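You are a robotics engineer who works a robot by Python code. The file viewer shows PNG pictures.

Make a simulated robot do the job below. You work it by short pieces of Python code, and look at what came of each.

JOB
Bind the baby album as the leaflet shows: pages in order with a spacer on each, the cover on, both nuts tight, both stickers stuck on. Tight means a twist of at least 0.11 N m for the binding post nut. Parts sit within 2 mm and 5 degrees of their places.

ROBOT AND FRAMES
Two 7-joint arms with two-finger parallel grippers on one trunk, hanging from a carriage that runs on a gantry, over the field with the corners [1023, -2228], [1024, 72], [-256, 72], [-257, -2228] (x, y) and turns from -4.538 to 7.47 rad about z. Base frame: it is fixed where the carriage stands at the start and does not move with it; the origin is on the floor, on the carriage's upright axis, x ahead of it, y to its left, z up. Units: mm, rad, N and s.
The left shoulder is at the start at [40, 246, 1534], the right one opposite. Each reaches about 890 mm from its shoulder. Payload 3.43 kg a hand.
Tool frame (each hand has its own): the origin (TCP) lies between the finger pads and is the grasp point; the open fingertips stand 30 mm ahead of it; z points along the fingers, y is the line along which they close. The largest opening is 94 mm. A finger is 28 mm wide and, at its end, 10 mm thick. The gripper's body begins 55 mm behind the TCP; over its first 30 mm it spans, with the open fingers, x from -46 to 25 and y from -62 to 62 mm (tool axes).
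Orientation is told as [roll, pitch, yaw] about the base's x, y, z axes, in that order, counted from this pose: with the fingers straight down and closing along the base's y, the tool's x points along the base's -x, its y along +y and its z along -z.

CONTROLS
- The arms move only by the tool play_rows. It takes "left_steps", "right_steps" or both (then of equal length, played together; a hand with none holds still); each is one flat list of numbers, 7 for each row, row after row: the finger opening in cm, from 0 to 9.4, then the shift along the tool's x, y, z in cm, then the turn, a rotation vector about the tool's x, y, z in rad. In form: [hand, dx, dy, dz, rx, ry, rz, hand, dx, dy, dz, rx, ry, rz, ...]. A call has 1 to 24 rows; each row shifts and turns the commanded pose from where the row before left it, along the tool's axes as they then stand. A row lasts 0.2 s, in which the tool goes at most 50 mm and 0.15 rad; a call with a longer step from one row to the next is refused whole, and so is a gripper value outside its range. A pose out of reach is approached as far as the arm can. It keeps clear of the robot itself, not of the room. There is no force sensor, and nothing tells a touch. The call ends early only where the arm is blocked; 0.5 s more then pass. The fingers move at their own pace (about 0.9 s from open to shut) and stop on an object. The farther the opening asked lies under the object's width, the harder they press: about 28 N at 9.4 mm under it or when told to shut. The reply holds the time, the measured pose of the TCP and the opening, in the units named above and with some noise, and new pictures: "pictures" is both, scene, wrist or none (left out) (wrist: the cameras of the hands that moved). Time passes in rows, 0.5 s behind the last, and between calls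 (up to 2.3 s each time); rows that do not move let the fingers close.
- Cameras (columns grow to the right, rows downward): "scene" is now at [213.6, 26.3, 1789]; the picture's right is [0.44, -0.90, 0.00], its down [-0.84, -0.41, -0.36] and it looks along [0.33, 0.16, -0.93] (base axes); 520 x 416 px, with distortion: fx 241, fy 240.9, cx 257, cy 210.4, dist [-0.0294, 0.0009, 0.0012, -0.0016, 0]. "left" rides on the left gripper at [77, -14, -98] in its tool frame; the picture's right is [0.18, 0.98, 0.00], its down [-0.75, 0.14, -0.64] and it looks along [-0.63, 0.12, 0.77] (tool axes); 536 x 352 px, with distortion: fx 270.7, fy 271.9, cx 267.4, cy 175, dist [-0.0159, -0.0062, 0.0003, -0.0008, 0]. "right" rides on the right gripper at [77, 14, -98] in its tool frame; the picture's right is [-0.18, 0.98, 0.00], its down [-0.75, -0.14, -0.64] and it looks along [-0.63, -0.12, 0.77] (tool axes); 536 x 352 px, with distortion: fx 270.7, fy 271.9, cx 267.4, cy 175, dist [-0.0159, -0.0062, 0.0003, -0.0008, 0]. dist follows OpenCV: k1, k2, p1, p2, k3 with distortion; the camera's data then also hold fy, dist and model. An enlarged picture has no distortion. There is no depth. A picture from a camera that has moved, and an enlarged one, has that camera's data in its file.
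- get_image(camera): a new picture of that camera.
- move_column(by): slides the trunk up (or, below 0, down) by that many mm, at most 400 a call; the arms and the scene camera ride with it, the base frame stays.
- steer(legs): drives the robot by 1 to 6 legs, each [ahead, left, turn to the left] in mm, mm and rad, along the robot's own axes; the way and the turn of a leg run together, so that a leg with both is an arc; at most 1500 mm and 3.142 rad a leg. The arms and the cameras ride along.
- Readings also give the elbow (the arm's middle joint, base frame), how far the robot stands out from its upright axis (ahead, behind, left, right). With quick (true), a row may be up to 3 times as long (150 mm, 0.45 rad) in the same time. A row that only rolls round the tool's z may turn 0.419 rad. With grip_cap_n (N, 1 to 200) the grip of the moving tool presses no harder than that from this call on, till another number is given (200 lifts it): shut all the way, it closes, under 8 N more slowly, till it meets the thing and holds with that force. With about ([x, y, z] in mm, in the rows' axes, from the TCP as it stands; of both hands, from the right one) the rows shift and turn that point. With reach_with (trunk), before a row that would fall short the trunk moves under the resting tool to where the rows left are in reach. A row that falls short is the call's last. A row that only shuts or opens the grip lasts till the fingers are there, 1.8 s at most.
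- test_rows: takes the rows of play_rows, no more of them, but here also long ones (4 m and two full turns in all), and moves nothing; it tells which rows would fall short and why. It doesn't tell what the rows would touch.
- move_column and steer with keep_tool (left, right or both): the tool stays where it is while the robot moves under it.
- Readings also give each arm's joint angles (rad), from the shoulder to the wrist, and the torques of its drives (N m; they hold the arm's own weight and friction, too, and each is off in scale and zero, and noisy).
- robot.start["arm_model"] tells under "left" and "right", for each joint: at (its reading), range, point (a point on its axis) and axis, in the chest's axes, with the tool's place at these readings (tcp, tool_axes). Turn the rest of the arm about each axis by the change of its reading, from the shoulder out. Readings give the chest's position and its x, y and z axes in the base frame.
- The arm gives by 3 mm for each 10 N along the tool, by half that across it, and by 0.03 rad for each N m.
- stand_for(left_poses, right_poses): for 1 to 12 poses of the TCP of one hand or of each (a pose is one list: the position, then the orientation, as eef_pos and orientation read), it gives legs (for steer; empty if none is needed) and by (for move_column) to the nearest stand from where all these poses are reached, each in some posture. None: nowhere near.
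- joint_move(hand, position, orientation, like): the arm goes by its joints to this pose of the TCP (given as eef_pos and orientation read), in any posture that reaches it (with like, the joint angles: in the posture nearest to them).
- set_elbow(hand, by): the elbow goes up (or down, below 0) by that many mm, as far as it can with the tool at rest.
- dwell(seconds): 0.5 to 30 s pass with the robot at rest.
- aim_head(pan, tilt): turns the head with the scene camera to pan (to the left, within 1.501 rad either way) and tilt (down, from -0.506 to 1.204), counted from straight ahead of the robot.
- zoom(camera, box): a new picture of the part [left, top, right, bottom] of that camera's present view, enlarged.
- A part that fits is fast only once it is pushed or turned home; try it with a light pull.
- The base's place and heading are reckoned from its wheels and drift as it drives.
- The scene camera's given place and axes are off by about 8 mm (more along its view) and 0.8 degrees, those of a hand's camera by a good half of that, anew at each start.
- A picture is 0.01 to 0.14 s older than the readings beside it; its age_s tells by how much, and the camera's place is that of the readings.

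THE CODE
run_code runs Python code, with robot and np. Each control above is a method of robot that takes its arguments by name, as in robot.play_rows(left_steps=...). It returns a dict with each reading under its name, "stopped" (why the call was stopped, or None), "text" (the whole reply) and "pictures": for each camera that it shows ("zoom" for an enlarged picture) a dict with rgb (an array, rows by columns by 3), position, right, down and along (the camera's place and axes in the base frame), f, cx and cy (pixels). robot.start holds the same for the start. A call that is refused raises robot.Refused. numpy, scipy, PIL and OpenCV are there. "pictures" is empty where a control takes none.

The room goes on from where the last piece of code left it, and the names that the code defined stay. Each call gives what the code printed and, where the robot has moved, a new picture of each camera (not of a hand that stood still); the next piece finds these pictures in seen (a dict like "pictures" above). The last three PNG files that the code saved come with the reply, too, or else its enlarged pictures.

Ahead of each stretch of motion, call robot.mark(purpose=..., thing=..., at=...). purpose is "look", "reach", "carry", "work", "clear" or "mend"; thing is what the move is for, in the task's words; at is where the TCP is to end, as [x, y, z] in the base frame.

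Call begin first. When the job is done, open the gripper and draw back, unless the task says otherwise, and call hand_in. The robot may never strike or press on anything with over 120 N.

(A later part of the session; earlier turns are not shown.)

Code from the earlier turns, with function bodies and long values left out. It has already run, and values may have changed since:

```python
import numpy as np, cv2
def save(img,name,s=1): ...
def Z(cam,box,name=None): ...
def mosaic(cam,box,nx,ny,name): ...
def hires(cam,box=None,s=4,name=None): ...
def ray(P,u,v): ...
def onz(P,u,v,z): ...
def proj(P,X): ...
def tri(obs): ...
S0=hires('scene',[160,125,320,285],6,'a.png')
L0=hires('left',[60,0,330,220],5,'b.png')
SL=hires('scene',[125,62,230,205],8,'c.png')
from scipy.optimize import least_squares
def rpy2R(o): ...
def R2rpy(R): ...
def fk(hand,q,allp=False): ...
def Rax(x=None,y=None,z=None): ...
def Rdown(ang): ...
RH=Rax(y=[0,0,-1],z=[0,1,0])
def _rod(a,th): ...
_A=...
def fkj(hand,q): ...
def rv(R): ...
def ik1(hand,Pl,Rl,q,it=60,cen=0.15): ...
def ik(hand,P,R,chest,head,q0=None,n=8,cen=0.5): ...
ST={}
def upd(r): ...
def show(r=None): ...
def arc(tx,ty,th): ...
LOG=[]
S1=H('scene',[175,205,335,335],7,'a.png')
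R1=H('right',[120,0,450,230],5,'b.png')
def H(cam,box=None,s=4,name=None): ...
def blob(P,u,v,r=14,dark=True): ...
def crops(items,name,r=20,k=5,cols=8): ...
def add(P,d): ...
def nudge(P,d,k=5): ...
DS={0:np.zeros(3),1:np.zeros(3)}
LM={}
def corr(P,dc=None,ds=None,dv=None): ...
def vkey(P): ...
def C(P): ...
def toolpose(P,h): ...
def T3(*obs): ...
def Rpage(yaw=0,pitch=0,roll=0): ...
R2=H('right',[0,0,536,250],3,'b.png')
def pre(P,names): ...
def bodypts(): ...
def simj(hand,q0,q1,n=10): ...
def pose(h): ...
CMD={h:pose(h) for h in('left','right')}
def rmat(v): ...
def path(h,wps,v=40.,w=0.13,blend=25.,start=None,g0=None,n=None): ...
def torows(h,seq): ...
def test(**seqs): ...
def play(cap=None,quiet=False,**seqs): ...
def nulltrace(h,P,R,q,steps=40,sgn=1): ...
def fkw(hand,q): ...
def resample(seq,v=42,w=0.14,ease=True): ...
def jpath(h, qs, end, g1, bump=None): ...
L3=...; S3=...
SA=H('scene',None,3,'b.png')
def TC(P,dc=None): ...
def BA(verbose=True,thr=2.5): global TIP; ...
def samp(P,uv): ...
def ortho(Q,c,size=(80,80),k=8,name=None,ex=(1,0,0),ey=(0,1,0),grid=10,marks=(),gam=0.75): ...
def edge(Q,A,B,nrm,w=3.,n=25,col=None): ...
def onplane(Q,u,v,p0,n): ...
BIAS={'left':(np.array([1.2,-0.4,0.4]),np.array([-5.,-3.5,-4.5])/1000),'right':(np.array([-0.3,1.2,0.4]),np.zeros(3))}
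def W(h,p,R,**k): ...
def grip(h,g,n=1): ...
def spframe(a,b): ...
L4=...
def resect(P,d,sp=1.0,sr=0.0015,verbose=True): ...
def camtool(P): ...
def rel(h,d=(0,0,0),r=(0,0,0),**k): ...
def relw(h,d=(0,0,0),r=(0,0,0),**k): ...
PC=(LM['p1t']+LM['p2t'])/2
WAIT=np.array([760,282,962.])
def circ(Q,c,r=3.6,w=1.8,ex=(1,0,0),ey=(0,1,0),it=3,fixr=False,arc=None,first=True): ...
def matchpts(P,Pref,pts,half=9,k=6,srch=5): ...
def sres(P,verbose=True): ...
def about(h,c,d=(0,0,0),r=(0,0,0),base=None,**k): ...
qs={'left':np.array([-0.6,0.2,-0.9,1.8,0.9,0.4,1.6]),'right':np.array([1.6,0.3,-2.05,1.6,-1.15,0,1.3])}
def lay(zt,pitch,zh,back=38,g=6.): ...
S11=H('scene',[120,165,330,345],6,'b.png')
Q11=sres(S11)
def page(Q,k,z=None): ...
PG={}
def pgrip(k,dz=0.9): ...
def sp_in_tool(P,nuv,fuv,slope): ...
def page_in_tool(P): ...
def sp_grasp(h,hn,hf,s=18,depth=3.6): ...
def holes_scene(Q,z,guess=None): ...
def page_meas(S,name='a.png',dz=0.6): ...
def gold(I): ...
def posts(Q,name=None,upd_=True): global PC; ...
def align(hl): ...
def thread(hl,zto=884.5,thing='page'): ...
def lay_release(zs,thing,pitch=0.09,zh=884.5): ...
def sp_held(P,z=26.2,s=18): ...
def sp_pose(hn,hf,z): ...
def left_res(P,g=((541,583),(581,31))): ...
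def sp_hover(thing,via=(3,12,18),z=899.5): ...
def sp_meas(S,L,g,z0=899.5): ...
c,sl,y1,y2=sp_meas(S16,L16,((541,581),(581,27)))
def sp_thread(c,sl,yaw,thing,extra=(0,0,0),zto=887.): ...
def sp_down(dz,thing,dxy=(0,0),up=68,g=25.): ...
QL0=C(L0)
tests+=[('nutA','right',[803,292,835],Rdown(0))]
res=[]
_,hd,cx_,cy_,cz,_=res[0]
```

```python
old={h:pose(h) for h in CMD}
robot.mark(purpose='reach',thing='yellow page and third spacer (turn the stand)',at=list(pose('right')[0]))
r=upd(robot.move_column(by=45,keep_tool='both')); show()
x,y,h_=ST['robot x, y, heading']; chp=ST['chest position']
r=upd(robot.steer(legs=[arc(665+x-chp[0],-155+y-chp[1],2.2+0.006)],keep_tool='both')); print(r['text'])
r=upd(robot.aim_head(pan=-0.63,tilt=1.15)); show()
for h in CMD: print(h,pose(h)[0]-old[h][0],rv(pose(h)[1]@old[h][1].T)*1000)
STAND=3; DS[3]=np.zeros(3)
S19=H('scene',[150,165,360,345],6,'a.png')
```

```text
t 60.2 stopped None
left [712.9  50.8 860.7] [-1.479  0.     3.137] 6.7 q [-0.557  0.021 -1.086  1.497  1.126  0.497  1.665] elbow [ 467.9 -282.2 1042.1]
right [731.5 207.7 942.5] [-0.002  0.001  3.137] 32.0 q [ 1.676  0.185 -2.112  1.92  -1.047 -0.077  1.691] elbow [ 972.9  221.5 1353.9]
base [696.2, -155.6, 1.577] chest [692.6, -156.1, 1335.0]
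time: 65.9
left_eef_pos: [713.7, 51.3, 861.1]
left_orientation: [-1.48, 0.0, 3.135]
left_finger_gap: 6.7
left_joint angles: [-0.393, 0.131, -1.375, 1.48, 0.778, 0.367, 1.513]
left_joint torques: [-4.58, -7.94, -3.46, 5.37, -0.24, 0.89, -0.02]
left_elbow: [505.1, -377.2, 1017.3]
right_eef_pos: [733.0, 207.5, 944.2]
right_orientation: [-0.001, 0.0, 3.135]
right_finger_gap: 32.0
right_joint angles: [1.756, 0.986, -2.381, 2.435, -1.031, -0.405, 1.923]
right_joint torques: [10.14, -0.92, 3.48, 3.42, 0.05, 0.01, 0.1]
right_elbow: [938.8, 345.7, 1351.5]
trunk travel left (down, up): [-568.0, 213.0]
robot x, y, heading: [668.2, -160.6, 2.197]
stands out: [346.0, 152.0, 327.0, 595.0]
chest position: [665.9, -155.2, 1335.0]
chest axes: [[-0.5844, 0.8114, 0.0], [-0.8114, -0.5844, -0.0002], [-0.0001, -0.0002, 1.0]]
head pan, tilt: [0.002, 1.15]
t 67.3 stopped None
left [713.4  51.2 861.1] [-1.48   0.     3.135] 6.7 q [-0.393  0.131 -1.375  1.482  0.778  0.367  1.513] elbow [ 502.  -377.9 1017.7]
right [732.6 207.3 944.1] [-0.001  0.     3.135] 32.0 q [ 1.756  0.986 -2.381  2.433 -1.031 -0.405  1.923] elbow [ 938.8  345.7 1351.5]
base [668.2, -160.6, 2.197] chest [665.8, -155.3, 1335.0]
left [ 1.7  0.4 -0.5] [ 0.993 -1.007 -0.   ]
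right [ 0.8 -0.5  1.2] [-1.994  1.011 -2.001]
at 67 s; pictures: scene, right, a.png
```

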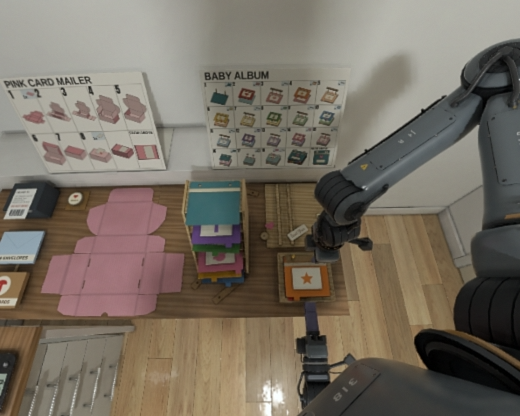

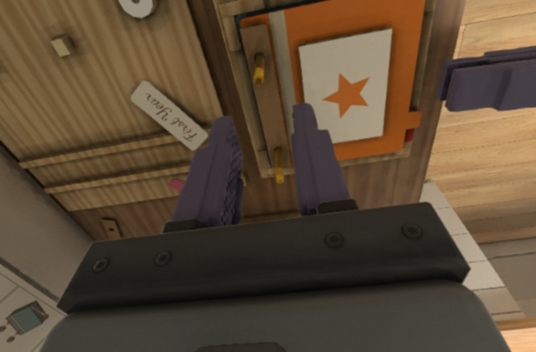

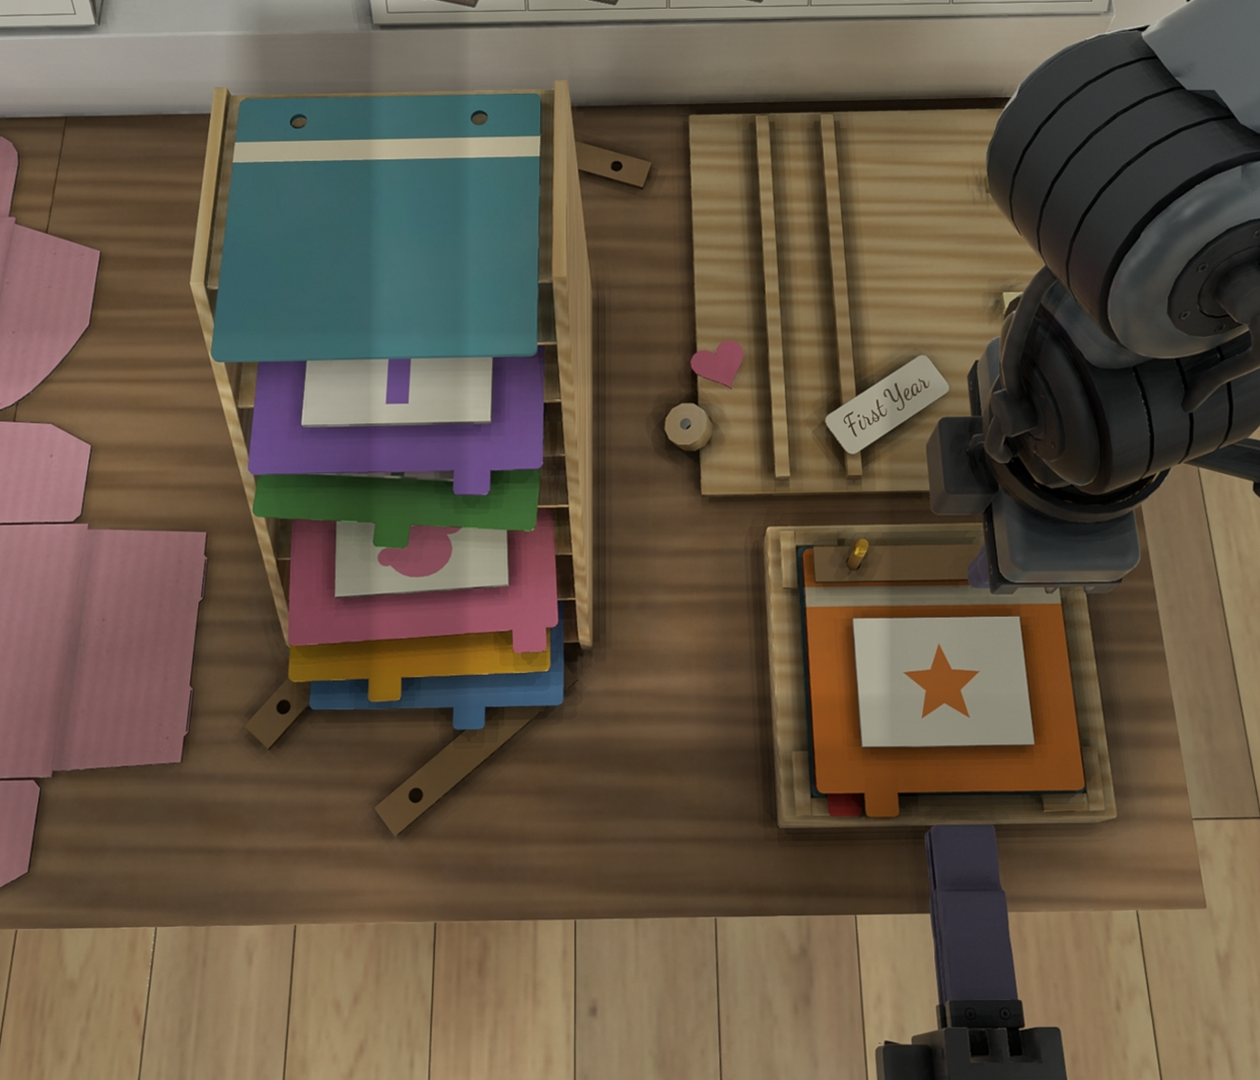

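```python
Q19=sres(S19)
for k,o in {'ledge r':[(R1,160,564),(S3,1133,27),(R2,204,705),(S11,1103,14)],'ledge foot r':[(R1,233,453),(S3,1098,116),(R2,327,522),(S11,1083,104)],
 'rack top back r out':[(S3,521,103),(S11,449,88),(S19,568,81),(L0,845,810)],'rack top back l out':[(S3,136,110),(S11,66,94),(S19,214,88),(L0,906,275)],'rack foot back r':[(S3,577,315),(S11,554,311),(S1,465,245)],
 'leaflet top r':[(S0,0,0)][:0]+[(SA,1039,177),(SL,415,18)],'leaflet foot l':[(SA,590,513),(SL,380,1113),(R1,1556,324)]}.items():
    X,e=T3(*o); print(k,np.round(X,1),e)
print('shelf rear',onplane(C(S3),320,118,[0,0,1036],[0,0,1.]))
cB,RB=spframe(LM['spB_r'],LM['spB_l']); print(cB,RB)
gB=cB+RB@[26,11,0]; print('grip point',gB)
for o in([25,-42,-55],[-25,-42,-55],[25,42,-55],[-25,42,-55],[-14,-39,0],[14,-39,0]): print((gB+RB@(np.array(o)+[0,0,-26.4])).round())
```

```text
9 refs resect [-0.    0.39  0.07] [ 0.2 -0.2  0.4] res [0.4 0.4 0.8 0.4 0.1 0.1 0.2 0.4 0.4]
ledge r [841.4 516.1 889.3] [1.05, 0.79, 0.9, 1.2]
ledge foot r [844.3 516.  798. ] [0.13, 0.36, 0.37, 0.1]
rack top back r out [ 537.6  384.1 1039.3] [0.52, 0.18, 0.5, 0.23]
rack top back l out [ 380.1  384.  1039.4] [0.07, 0.16, 0.06, 0.16]
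rack foot back r [538.3 386.1 806.5] [2.32, 2.76, 0.5]
leaflet top r [ 836.   662.1 1155.4] [0.12, 0.12]
leaflet foot l [417.  514.1 897.6] [0.31, 0.15, 0.18]
shelf rear [ 454.729  380.984 1036.   ]
[515.573 482.226 803.595] [[ 0.946 -0.325 -0.   ]
 [-0.325 -0.946  0.   ]
 [-0.     0.    -1.   ]]
grip point [536.577 463.362 803.59 ]
[574. 495. 885.]
[527. 511. 885.]
[547. 416. 885.]
[499. 432. 885.]
[536. 505. 830.]
[563. 496. 830.]
at 67 s; pictures: none, as the robot has not moved
```

```python
for h in CMD: CMD[h]=(CMD[h][0]+0.5*(pose(h)[0]-old[h][0]),CMD[h][1])
BIAS['right']=(np.array([-0.4,0.6,1.0]),np.array([3,1.5,0])/1000)
BIAS['left']=(np.array([0.8,1.2,0.8]),np.array([0,-2.5,-1])/1000)
gB=cB+RB@[22,14,0]; hov=gB+[0,0,72]
pg,Rg=pgrip('yellow')
sL=path('left',[W('left',[640,38,858],Rpage(0,0.05),b=30),W('left',[466,36,834],Rg,g=14)],v=42)
sR=path('right',[W('right',[670,400,950],Rdown(-0.2),g=45,b=60),W('right',[560,455,925],RB,g=52,b=25),W('right',hov,RB,v=25)],v=42)
r=test(left=sL,right=sR)
if 'short' not in r['text']:
    robot.mark(purpose='reach',thing='yellow page (left hand); third spacer (right hand)',at=list(hov))
    play(left=sL,right=sR)
    L20=H('left',[230,0,430,220],6); save((255*(L20['rgb']/255.)**0.6).astype(np.uint8),'a.png'); R20=H('right',[100,0,536,250],3.5); save((255*(R20['rgb']/255.)**0.7).astype(np.uint8),'b.png')
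```

```text
12 rows: every row is in reach
NOTE ["left joints allow a turn about the tool's z of: [5.236, -1.92]", "right joints allow a turn about the tool's z of: [1.571, -4.887]"]
left at [465.1  34.8 831.6] gap 13.3 err [-0.1  0.  -1.6] [-3.8 -4.6 -2.7] q [-0.25  0.56 -1.15  1.62  0.69  0.45  1.9 ] elbow [352.2, -406.2, 1042.5] chest [665.4, -153.9, 1336.1]
right at [531.7 462.3 876.5] gap 51.9 err [-0.5  1.1  1.9] [ 1.4  2.9 -4.1] q [ 1.44  0.44 -2.04  1.07 -1.05  0.13  1.66] elbow [754.1, 345.1, 1279.6] chest [665.4, -153.9, 1336.1]
at 71 s; pictures: scene, right, left, a.png, b.png
```

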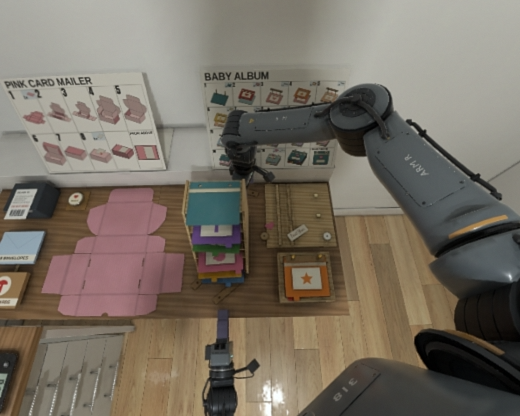

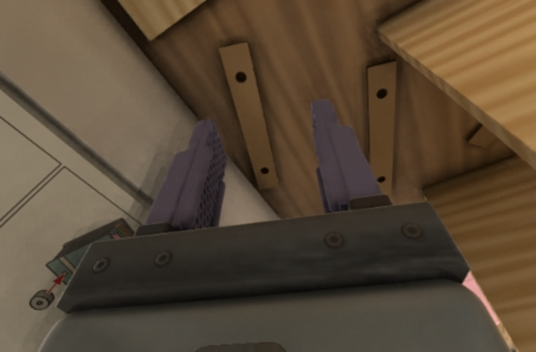

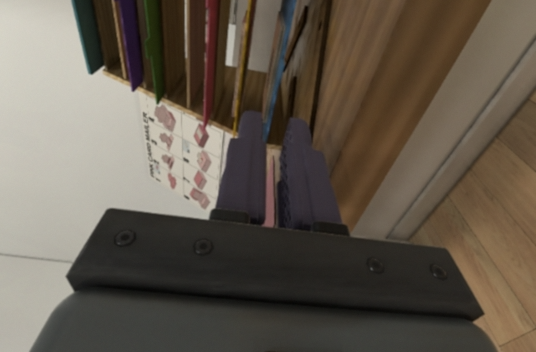

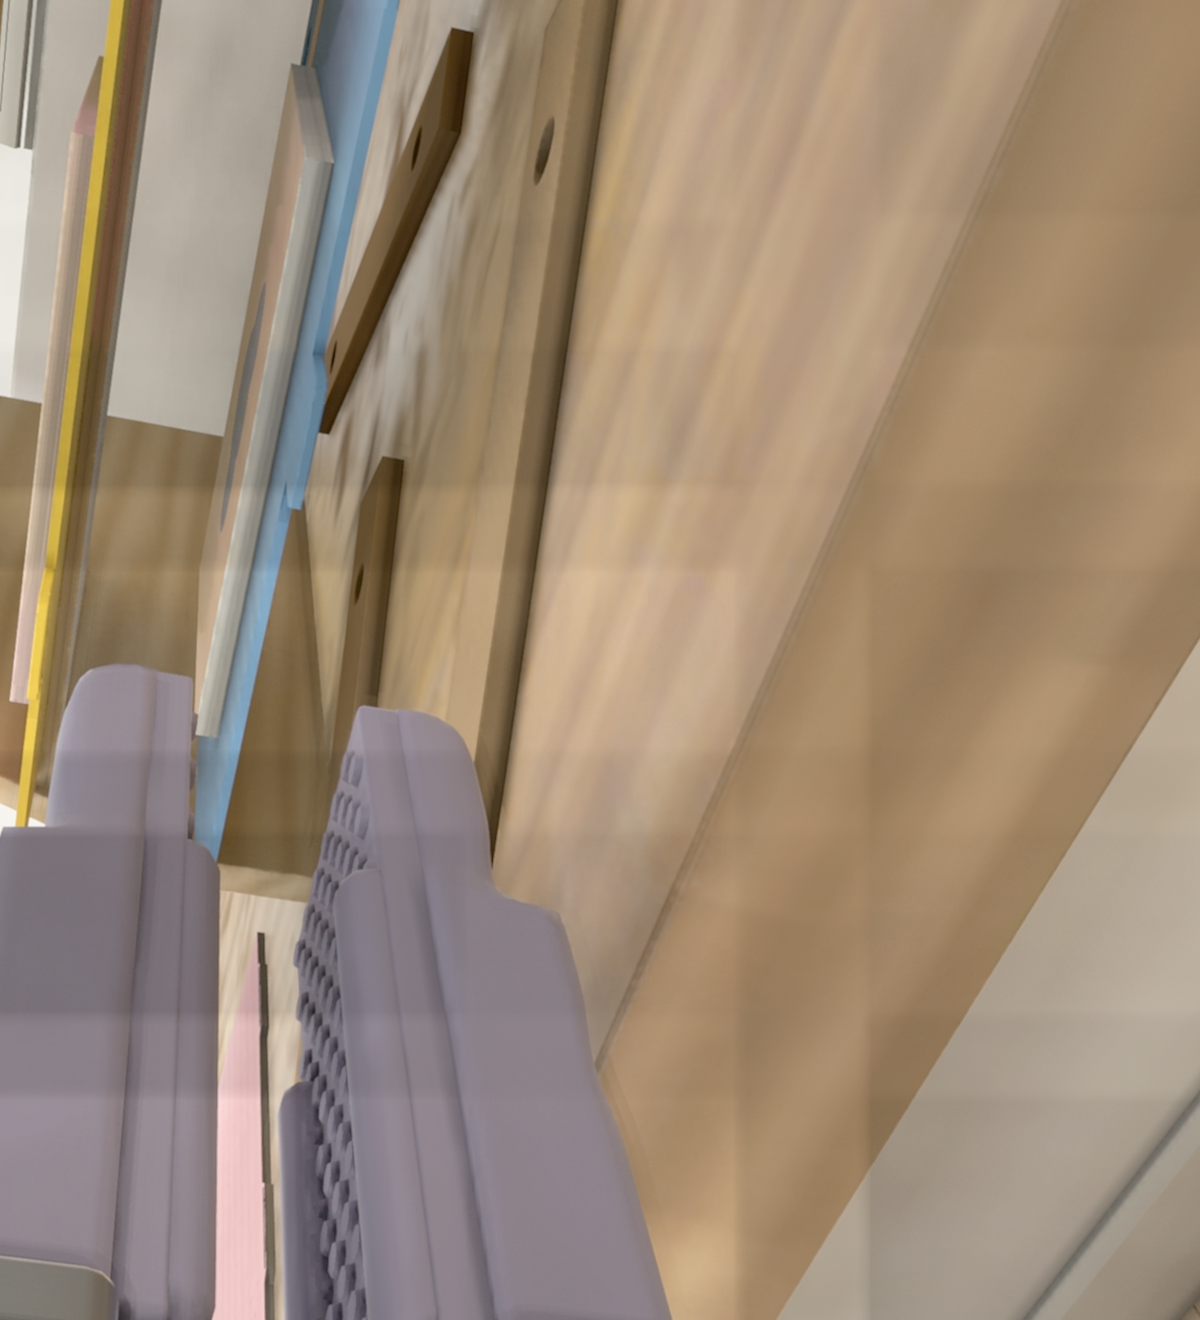

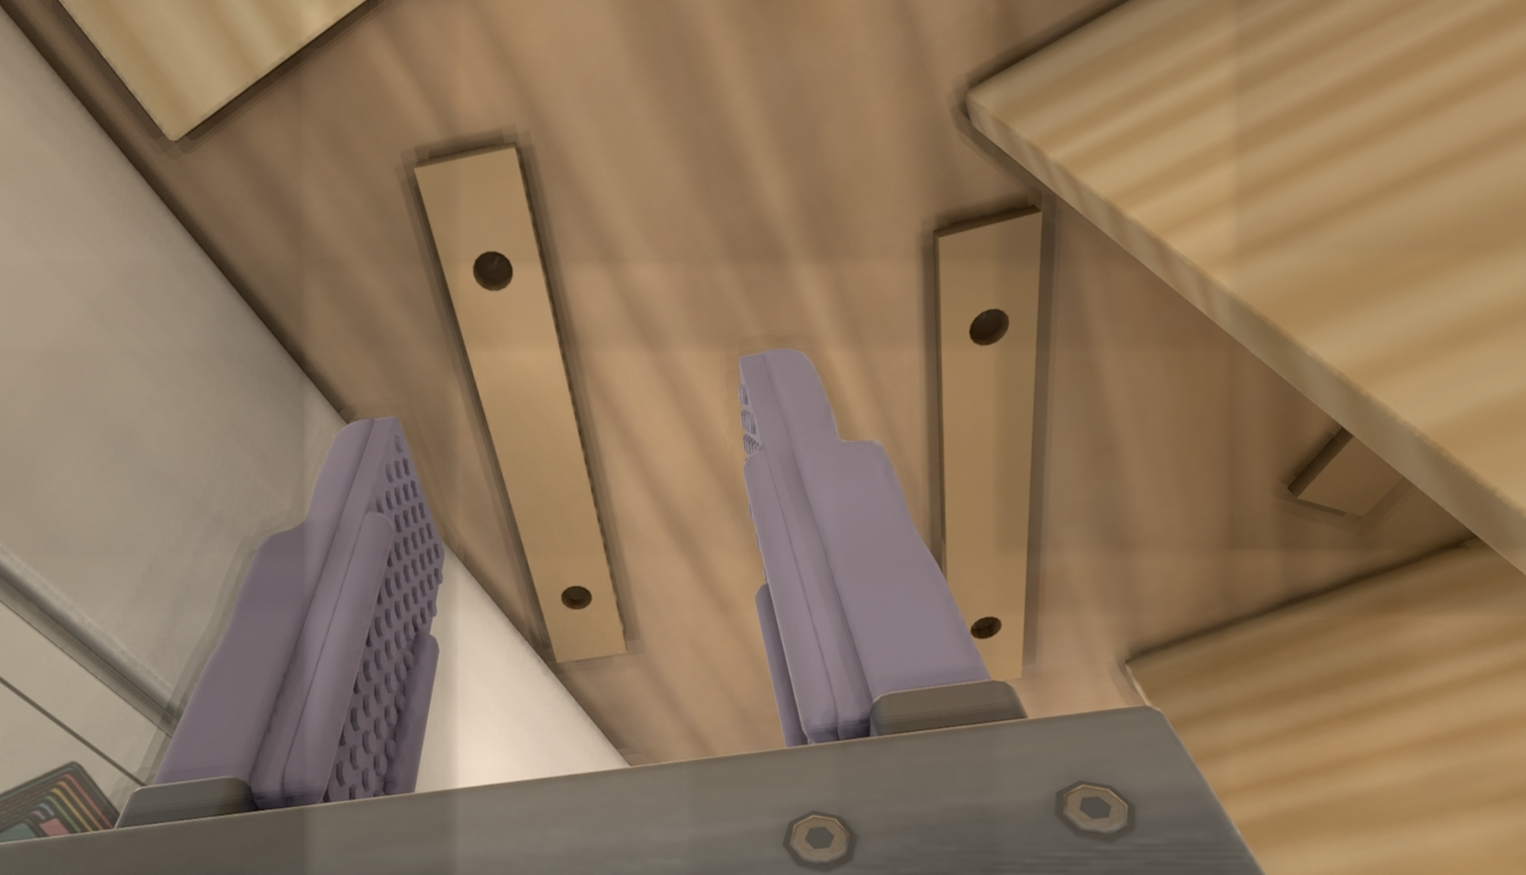

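```python
d={'spB_r':(493,270,26),'spB_l':(576,597,21),'spC_r':(989,326,27),'spC_l':(986,627,16),'bd_bl':(175,139)}
add(R20,d); add(L0,{'spC_l':(1015,213,14),'spC_r':(936,400,14)}); QR=resect(R20,d)
print('7th rear end',[onz(QR,u,v,803.6).round(1) for u,v in((1296,497),(1362,516),(1352,436))])
print('wall feet',onz(QR,966,95,800).round(1),onz(QR,970,112,800).round(1),onz(QR,1128,660,800).round(1))
QL=resect(L20,{'spF_f':(544,151),tuple(PG['blue'][0]+[21.7,-11,0]):(316,354)},verbose=True)
print('7th',[onz(QL,u,v,803.6).round(1) for u,v in((417,148),(334,356),(451,28),(441,130),(318,432))])
print('spG far',[onz(QL,u,v,803.6).round(1) for u,v in((359,584),(383,457))])
print('near corners on table',[onz(QL,u,v,799.8).round(1) for u,v in((473,33),(461,132),(329,433),(403,461))])
print('shelves (front edges on right wall)')
for u,v in((540,289),(543,344),(545,402),(543,457),(542,507),(556,554),(560,599),(565,643)): print(onplane(Q19,u+8,v,[530,0,0],[1,0,0.]).round(1),end=' ')
print()
for u,v,k in((978,47,'pink'),): print(onplane(C(L4),u,v,[532.5,0,0],[1,0,0.]))
print('blue shelf front',onplane(C(LOG[20]),592,88,[532.5,0,0],[1,0,0.]),onplane(C(LOG[20]),616,92,[532.5,0,0],[1,0,0.]),'yellow',onplane(C(LOG[20]),308,15,[532.5,0,0],[1,0,0.]))
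```

```text
resect [ 0.67 -0.64  0.3 ] [-0.3 -0.7  0.8] res [1.1 1.6 0.2 0.2 2.3]
7th rear end [array([423.7, 343.3, 803.6]), array([410.8, 330.8, 803.6]), array([434.8, 331.9, 803.6])]
wall feet [537.6 384.1 800. ] [534.6 384.2 800. ] [385.9 383.2 800. ]
resect [ 0.54 -5.6   0.93] [ 0.2 -0.1 -0.3] res [ 2.1 33.3]
7th [array([485.9, 266.8, 803.6]), array([429.9, 323.2, 803.6]), array([506.3, 259.6, 803.6]), array([493.7, 243. , 803.6]), array([412.5, 321.7, 803.6])]
spG far [array([425.6, 210.2, 803.6]), array([446. , 218.6, 803.6])]
near corners on table [array([506.4, 258.5, 799.8]), array([493.7, 245.2, 799.8]), array([409.6, 330.8, 799.8]), array([445.7, 219.3, 799.8])]
shelves (front edges on right wall)
[ 530.   285.1 1034.6] [ 530.   268.4 1014.1] [530.  247.6 998.6] [ 530.   220.5 1006.5] [ 530.   198.4 1008.8] [530.  200.8 917.1] [530.  186.5 884.3] [530.  173.3 840.4] 
[532.5   216.319 882.45 ]
blue shelf front [532.5   170.758 829.629] [532.5   173.115 825.344] yellow [532.5   184.374 859.059]
at 71 s; pictures: none, as the robot has not moved
```

```python
hn,hf=sp_in_tool(R20,(493,270),(576,597),0); print(hn,hf)
u=(hn-hf)/80; B=Rax(x=u,z=np.array([0,0,1.])-u[2]*u); t=(hn+hf)/2+B@[22,14,3.4-30]; print(t,rv(B))
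BIAS['left']=(np.array([0.3,0.6,-0.5]),np.array([-2,-3.5,-2])/1000)
sL=path('left',[W('left',pg-Rg[:,2]*55,Rg,b=20),W('left',pg,Rg,v=18)],v=25)
sR=path('right',[rel('right',t,rv(B))],v=14)
robot.mark(purpose='reach',thing='yellow page (left hand); third spacer (right hand)',at=list(pg))
play(left=sL,right=sR)
L21=H('left',[130,0,430,240],3,'a.png'); R21=H('right',[100,0,480,250],4,'b.png'); dy=page_in_tool(L21)
```

```text
hole r 3.73 0.01 hole r 3.72 0.02 [ 18.317 -13.466  72.006] [-61.682 -13.159  72.087]
[ 0.345  0.603 45.424] [ 0.     0.001 -0.004]
NOTE ["left joints allow a turn about the tool's z of: [5.411, -1.745]", "right joints allow a turn about the tool's z of: [6.109, -4.887]"]
left at [453.4 144.  856.3] gap 13.3 err [-1.1  2.3 -1.1] [-4.8 -5.6 -4.7] q [-0.08  0.44 -1.12  1.59  0.58  0.28  1.88] elbow [352.0, -343.2, 1015.2] chest [664.7, -154.2, 1335.1]
right at [531.3 463.3 834.3] gap 51.9 err [-1.1  2.9  5.1] [19.7  7.2 -4. ] q [ 1.37  0.39 -2.1   0.99 -0.95  0.14  1.66] elbow [746.3, 338.2, 1254.2] chest [664.7, -154.2, 1335.1]
page lower edge y 0.4 0.28 0.53
at 73 s; pictures: scene, right, left, a.png, b.png
```

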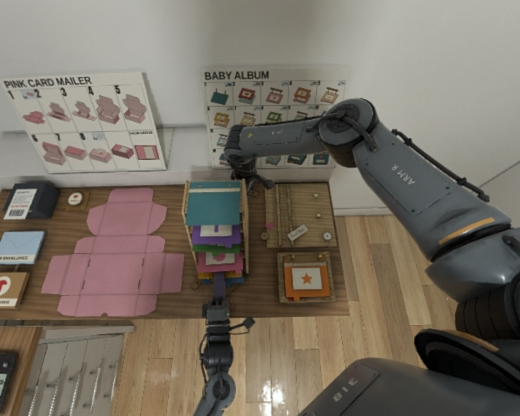

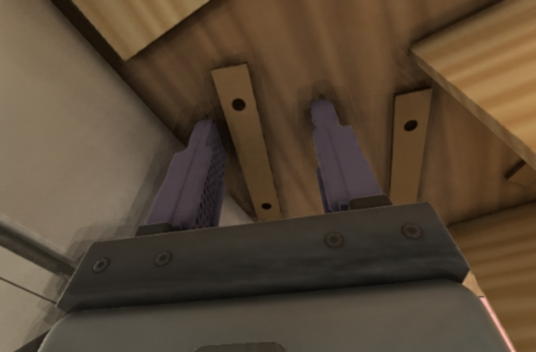

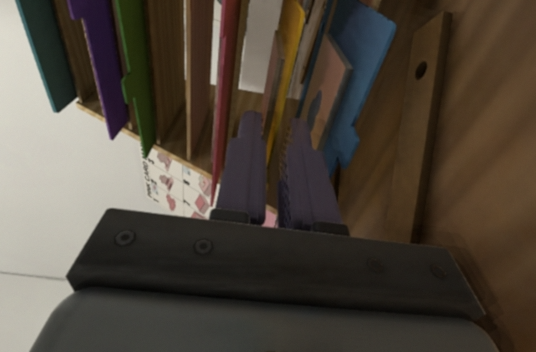

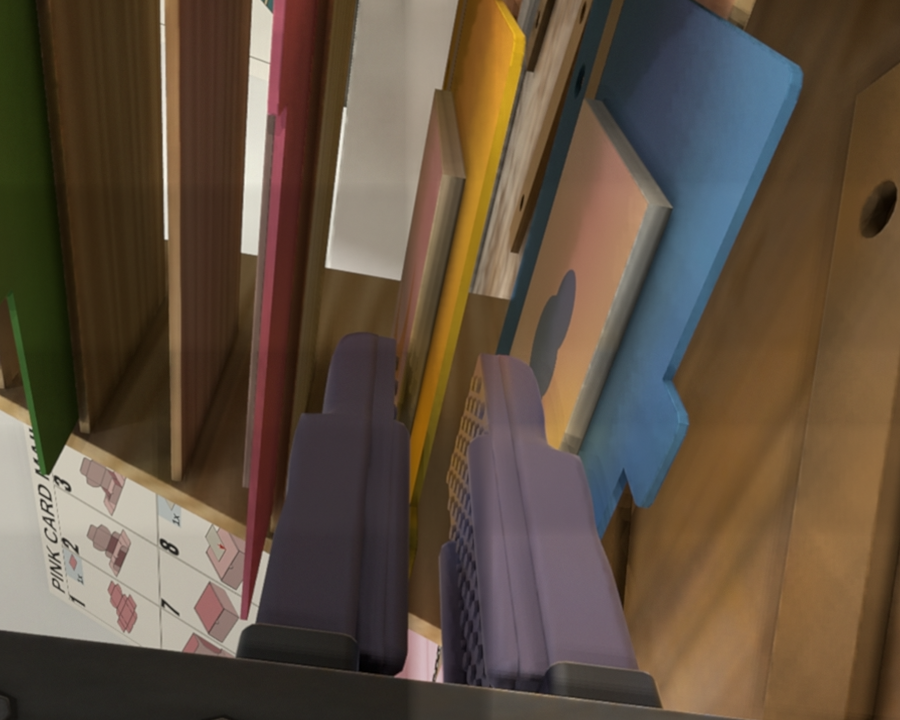

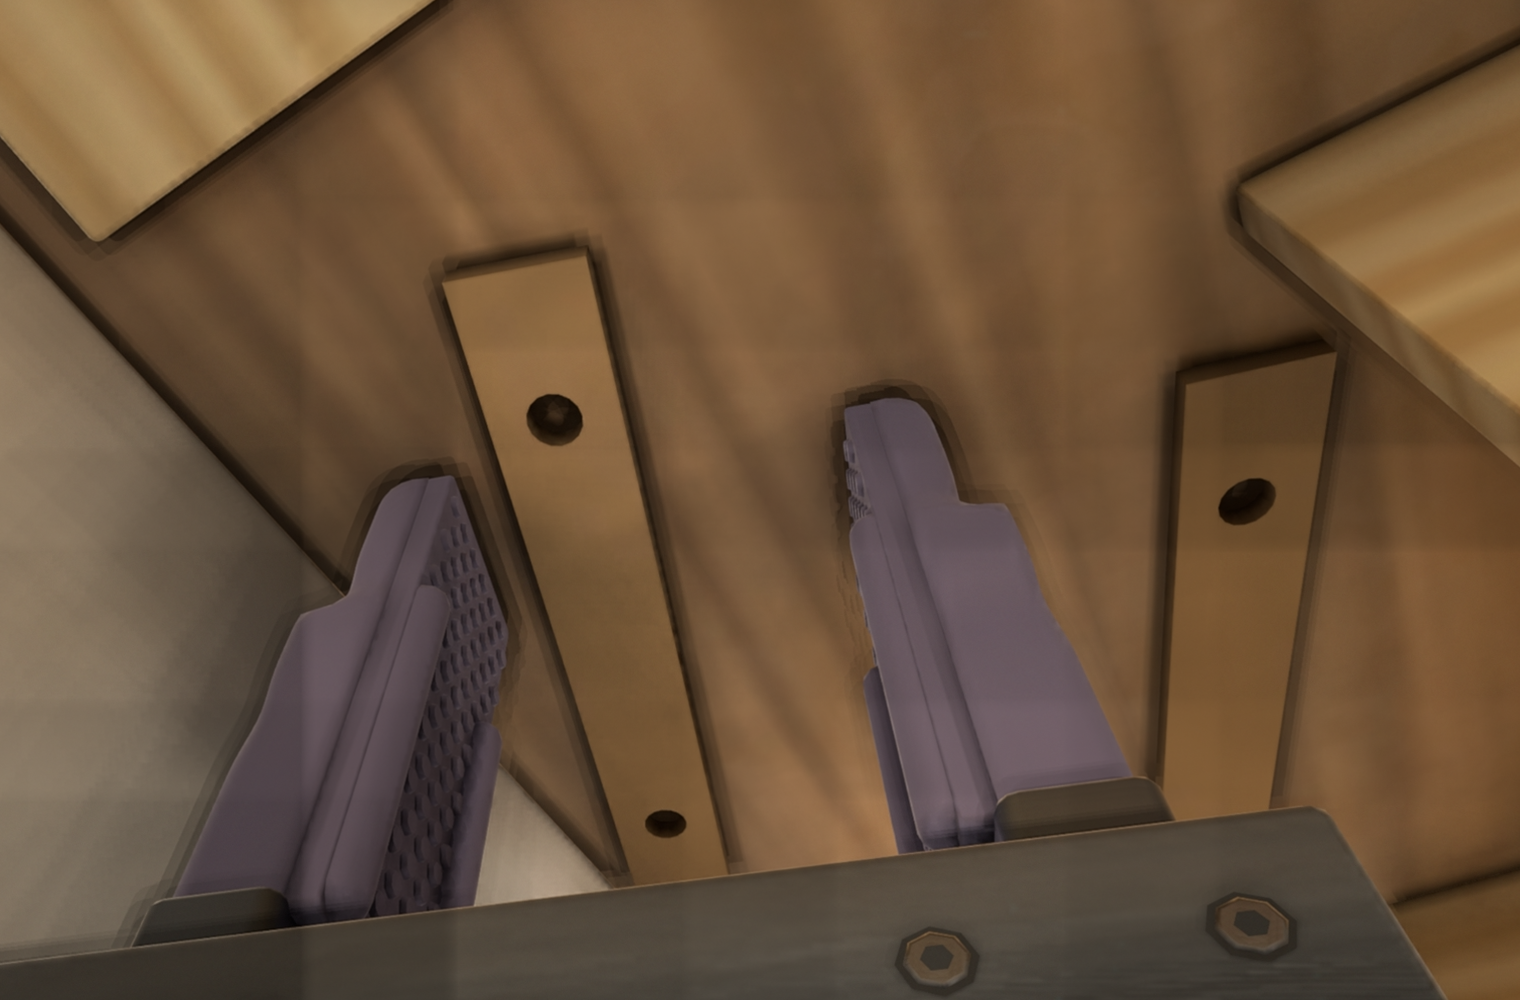

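```python
sR=path('right',[rel('right',[0,0,-7],g=62,t=1,b=0),rel('right',[0,9.5,-7],g=71,t=1.5,b=3),rel('right',[0,9.5,-0.3],g=71,t=1.5)])
robot.mark(purpose='mend',thing='third spacer (hand touched the ledge)',at=list(sR[-1][0]))
play(right=sR)
R21=H('right',[100,0,480,250],4,'b.png')
```

```text
NOTE ["right joints allow a turn about the tool's z of: [1.745, -4.887]"]
right at [529.5 452.4 832. ] gap 70.2 err [0.2 1.  2.5] [-1.5  0.7 -2.9] q [ 1.36  0.38 -2.09  0.99 -0.97  0.14  1.66] elbow [740.9, 334.9, 1253.6] chest [664.6, -154.5, 1335.1]
at 74 s; pictures: scene, right, b.png
```

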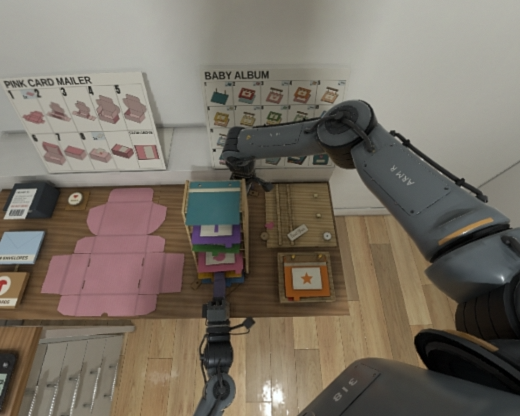

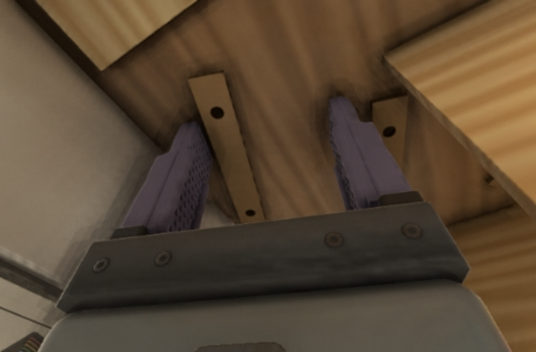

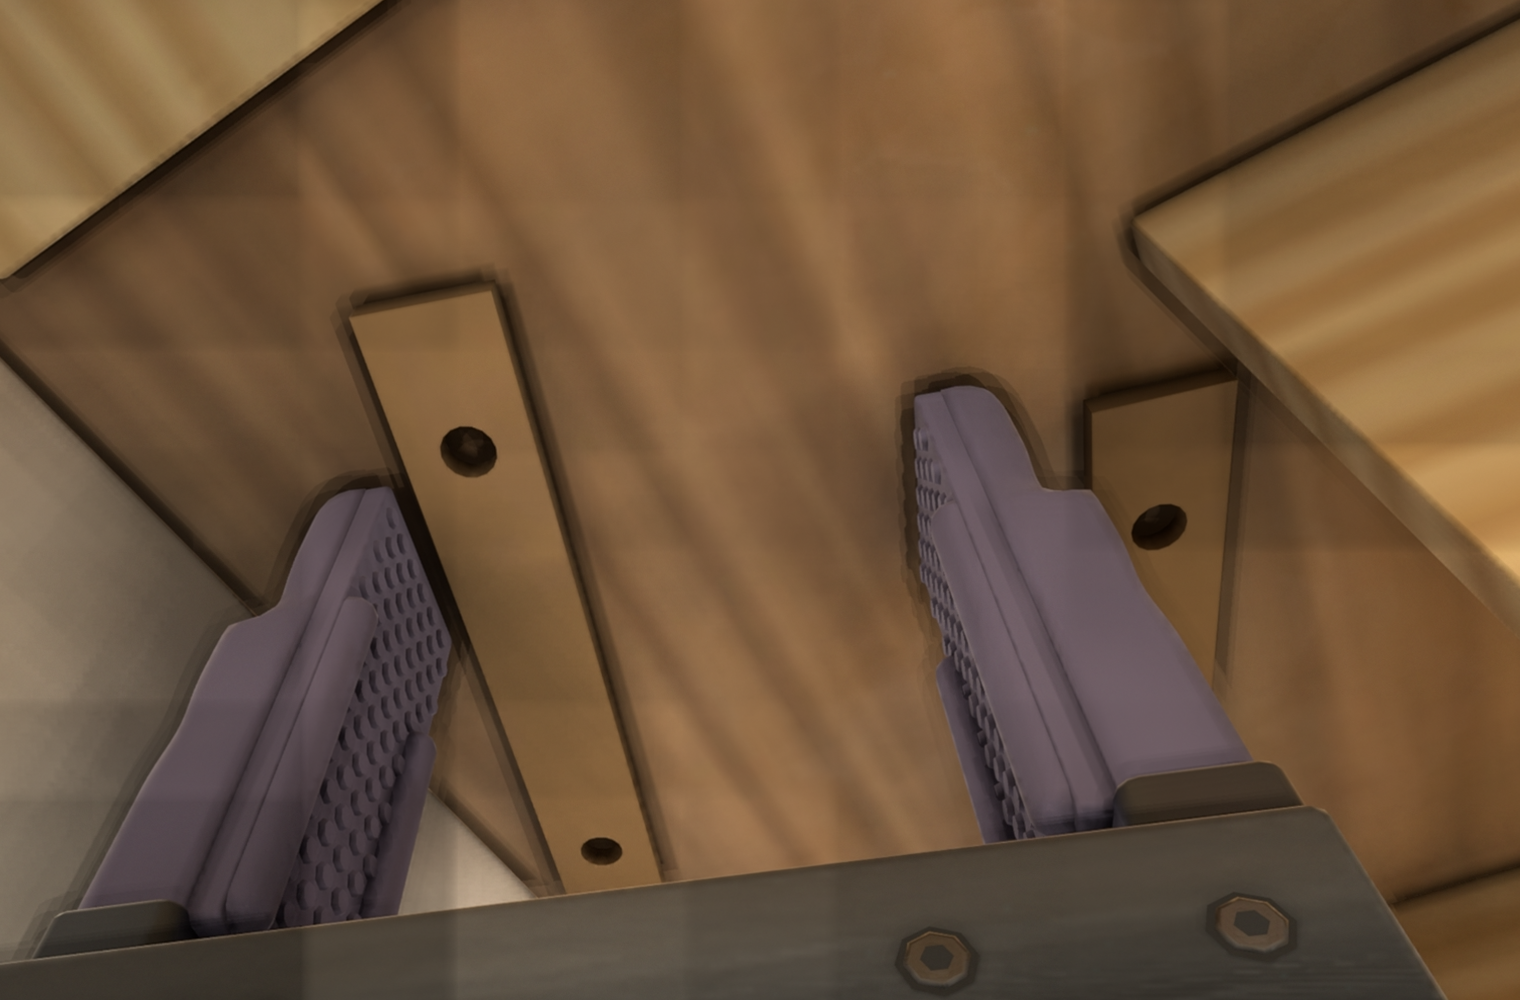

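```python
def sp_in_tool(P,nuv,fuv,slope=0,z=74):
    T=TC(P); R=toolpose(P,P['cam'])[1]; up=R.T@[0,0,1.]; ds=[]
    for u,v in(nuv,fuv):
        c=onplane(T,u,v,[0,0,z],[0,0,1.]); c,r,e=circ(T,c,r=3.7,w=1.5); d=c-T['position']; ds.append(d/np.linalg.norm(d)); print('hole r',r,e,end=' ')
    f=lambda t:[np.linalg.norm(t[0]*ds[0]-t[1]*ds[1])-80,(t[0]*ds[0]-t[1]*ds[1])@up-slope]
    t=least_squares(f,[180,220]).x; return T['position']+t[0]*ds[0],T['position']+t[1]*ds[1]
hn,hf=sp_in_tool(R21,(468,451),(601,850),0,27); print(hn,hf)
dz=float(np.clip(hn[2]-26.6,-1,1.5)); a=rel('right',[0,0,dz]); b=relw('left',[0,-0.6,1.0])
robot.mark(purpose='reach',thing='yellow page (left hand); third spacer (right hand)',at=list(a['p']))
gs=[71,62,52,42,32,24,16,0,0]
play(right=[(a['p'],a['R'],float(g)) for g in gs],left=[(b['p'],b['R'],14.)]*6+[(b['p'],b['R'],0.)]*3)
R22=H('right',[200,30,400,240],5,'b.png'); HN,HF=sp_held(R22,26.6,22)
```

```text
hole r 3.7 0.01 hole r 3.69 0.0 [ 17.694 -23.039  27.764] [-62.306 -23.288  27.523]
NOTE ["left joints allow a turn about the tool's z of: [5.236, -1.745]", "right joints allow a turn about the tool's z of: [1.745, -4.887]"]
right at [528.1 453.1 830. ] gap 17.1 err [-1.3  1.7  1.7] [-0.9  2.6 -2.9] q [ 1.36  0.38 -2.09  0.99 -0.97  0.14  1.66] elbow [738.2, 337.1, 1253.0] chest [664.6, -154.6, 1335.0]
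left at [455.3 142.1 857.2] gap 0.6 err [ 0.8  1.  -1.2] [-4.8 -5.6 -4.7] q [-0.08  0.44 -1.12  1.6   0.58  0.28  1.88] elbow [352.0, -343.2, 1015.2] chest [664.6, -154.6, 1335.0]
held hole [18.678  0.255 26.6  ] 6.42 0.12 yaw -0.0027 width 18.07
at 78 s; pictures: scene, right, left, b.png
```

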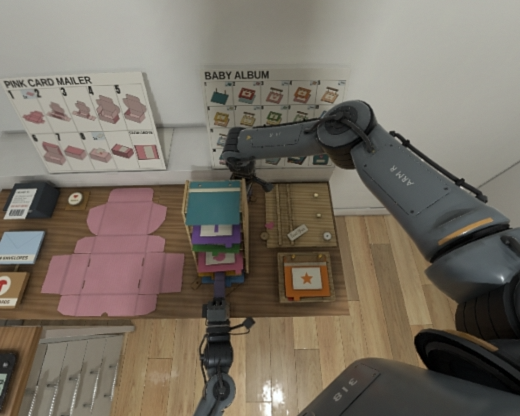

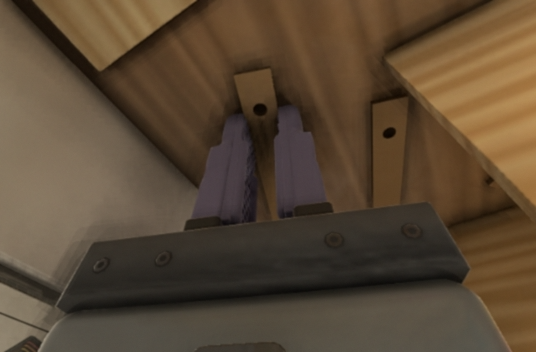

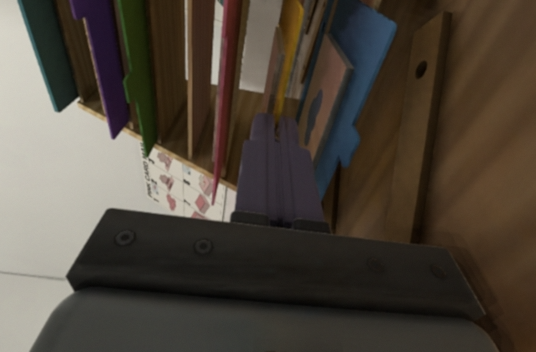

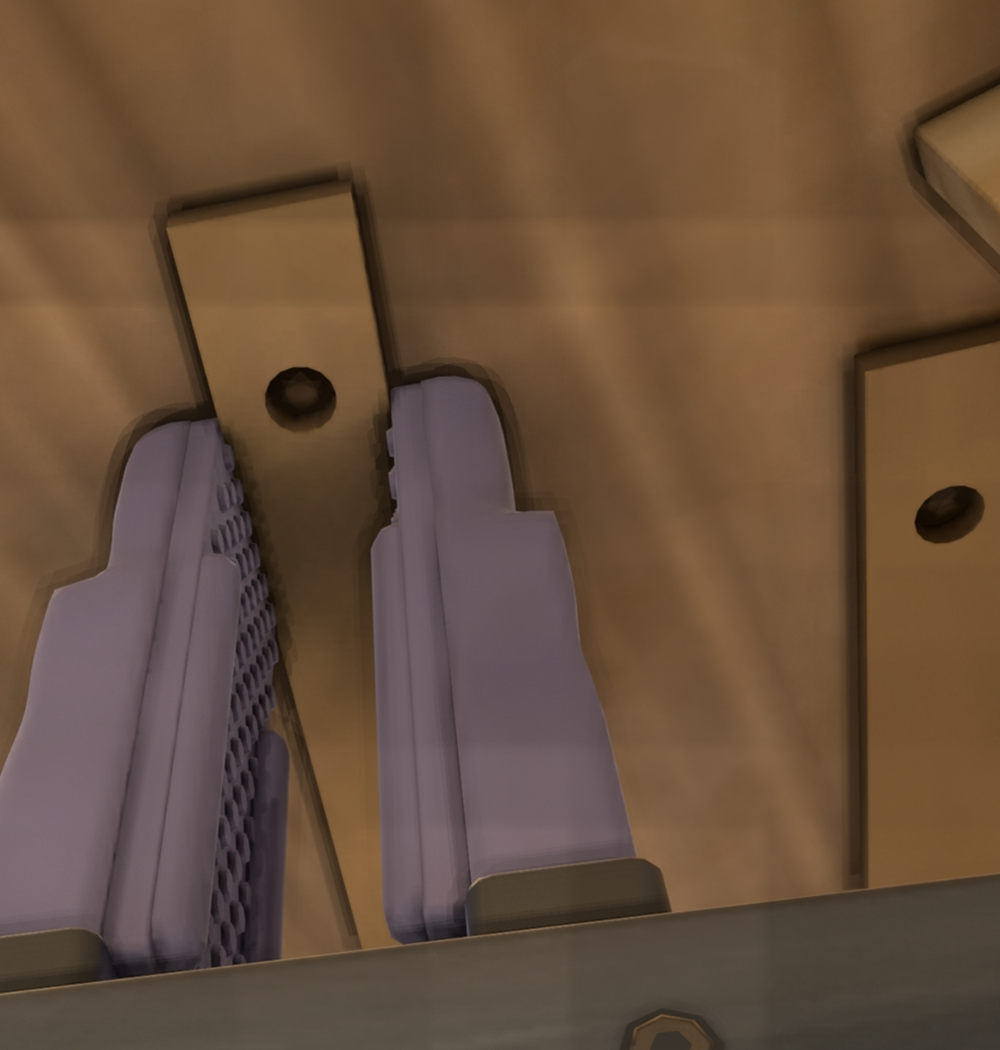

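```python
BIAS['left']=(np.array([0.8,1.2,0.0]),np.array([0,-3,-1])/1000)
HOVL=[PC[0],PC[1]-122.5,897.5]
sL=path('left',[relw('left',[0,-8,2.5],v=10,b=4),relw('left',[2,-90,3.5],v=30,b=22),W('left',[608,48,864],RH,b=25),W('left',[700,60,908],RH,b=22),W('left',HOVL,RH,v=16)],v=42)
sR=path('right',[relw('right',[0,0,55],v=22,b=30),W('right',[665,445,940],Rdown(-0.25),b=60),W('right',WAIT,Rdown(0))],v=36,w=0.12)
r=test(left=sL,right=sR)
if 'short' not in r['text']:
    robot.mark(purpose='carry',thing='yellow page',at=HOVL)
    play(left=sL,right=sR)
    S23=H('scene',[240,180,355,320],8,'b.png'); hl=page_meas(S23,dz=0.3); print(align(hl))
```

```text
13 rows: every row is in reach
NOTE ["left joints allow a turn about the tool's z of: [4.887, -1.92]", "right joints allow a turn about the tool's z of: [1.396, -4.538]"]
left at [712.9  87.9 898.8] gap 0.7 err [-0.1  1.4  1.3] [-1.8 -2.  -6.6] q [-0.34  0.09 -1.37  1.51  0.75  0.37  1.48] elbow [506.9, -355.5, 1010.8] chest [664.5, -154.6, 1335.1]
right at [761.7 281.3 962.9] gap 17.1 err [ 1.3 -0.1  1.9] [ 2.   5.5 -3.6] q [ 1.72  1.27 -2.17  2.31 -1.19 -0.27  1.61] elbow [1021.6, 307.8, 1339.9] chest [664.5, -154.6, 1335.1]
10 refs resect [-0.08  0.48 -0.09] [ 0.2 -0.1  0.1] res [0.5 0.3 0.5 0.8 0.6 0.3 0.4 0.4 0.4 0.2]
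[(array([671.126, 207.429, 899.1  ]), 5.68, 0.19), (array([751.025, 206.836, 899.1  ]), 3.34, 0.22)] pitch 79.9 z by pitch 898.2
(array([711.075, 207.132, 899.1  ]), array([2.747, 3.046, 0.   ]), np.float64(0.00178743978893443))
at 81 s; pictures: scene, right, left, b.png, a.png
```

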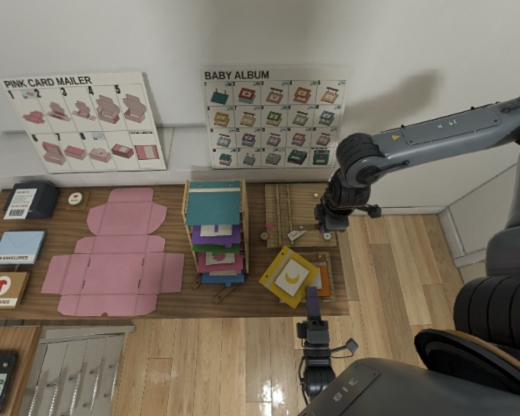

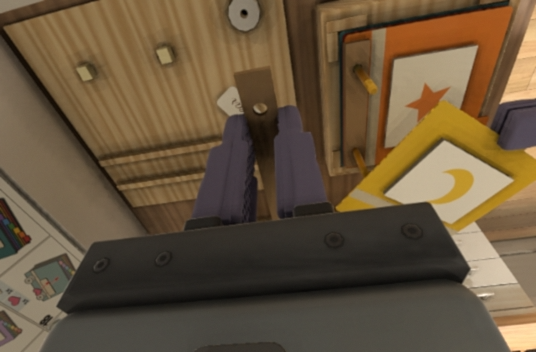

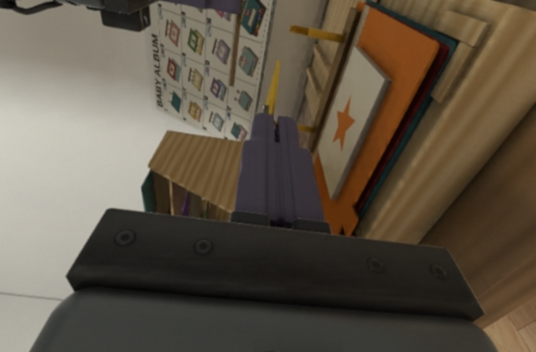

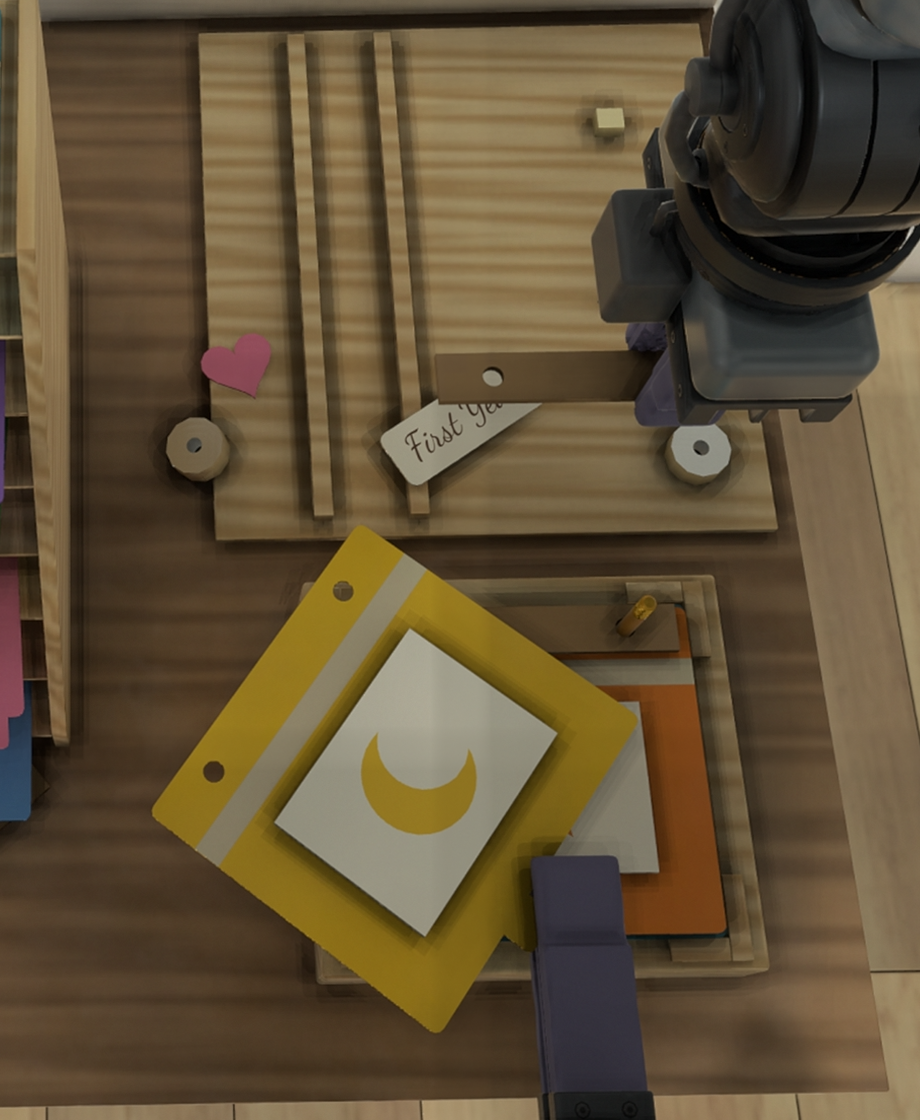

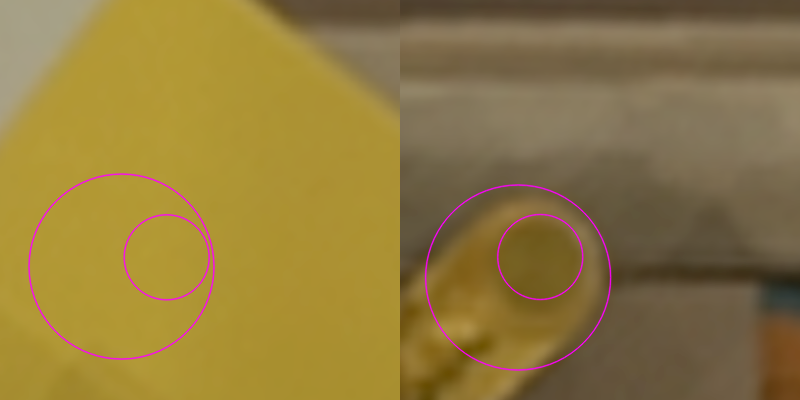

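```python
Q=C(S23)
for z in(897,900): 
    o=[circ(Q,onz(Q,u,v,z),r=3.7) for u,v in((214,771),(343,591))]; print(o,np.linalg.norm(o[0][0]-o[1][0]))
ortho(Q,[700,110,899],(70,70),10,'a.png')
L23=H('left',[200,30,360,190],6,'b.png'); R23=H('right',[320,70,536,260],5,'c.png')
# wall's front edge: inner face x=533 seen from the right-hand stand, outer face x=538
print([onplane(Q11,u,v,[538,0,0],[1,0,0.]).round() for u,v in((427,303),(465,470),(500,610),(520,690))])
print([onplane(C(LOG[20]),u,v,[533,0,0],[1,0,0.]).round() for u,v in((275,0),(570,72),(795,128))])
```

```text
[(array([592.626, 150.582, 897.   ]), 3.7, 0.04), (array([641.781, 214.034, 897.   ]), 3.76, 0.03)] 80.26459212620111
[(array([592.546, 150.102, 900.   ]), 3.68, 0.05), (array([641.482, 213.275, 900.   ]), 3.75, 0.03)] 79.90982688516381
[array([ 538.,  289., 1038.]), array([538., 246., 961.]), array([538., 204., 877.]), array([538., 176., 822.])]
[array([533., 188., 862.]), array([533., 180., 828.]), array([533., 172., 803.])]
at 81 s; pictures: a.png, b.png, c.png
```

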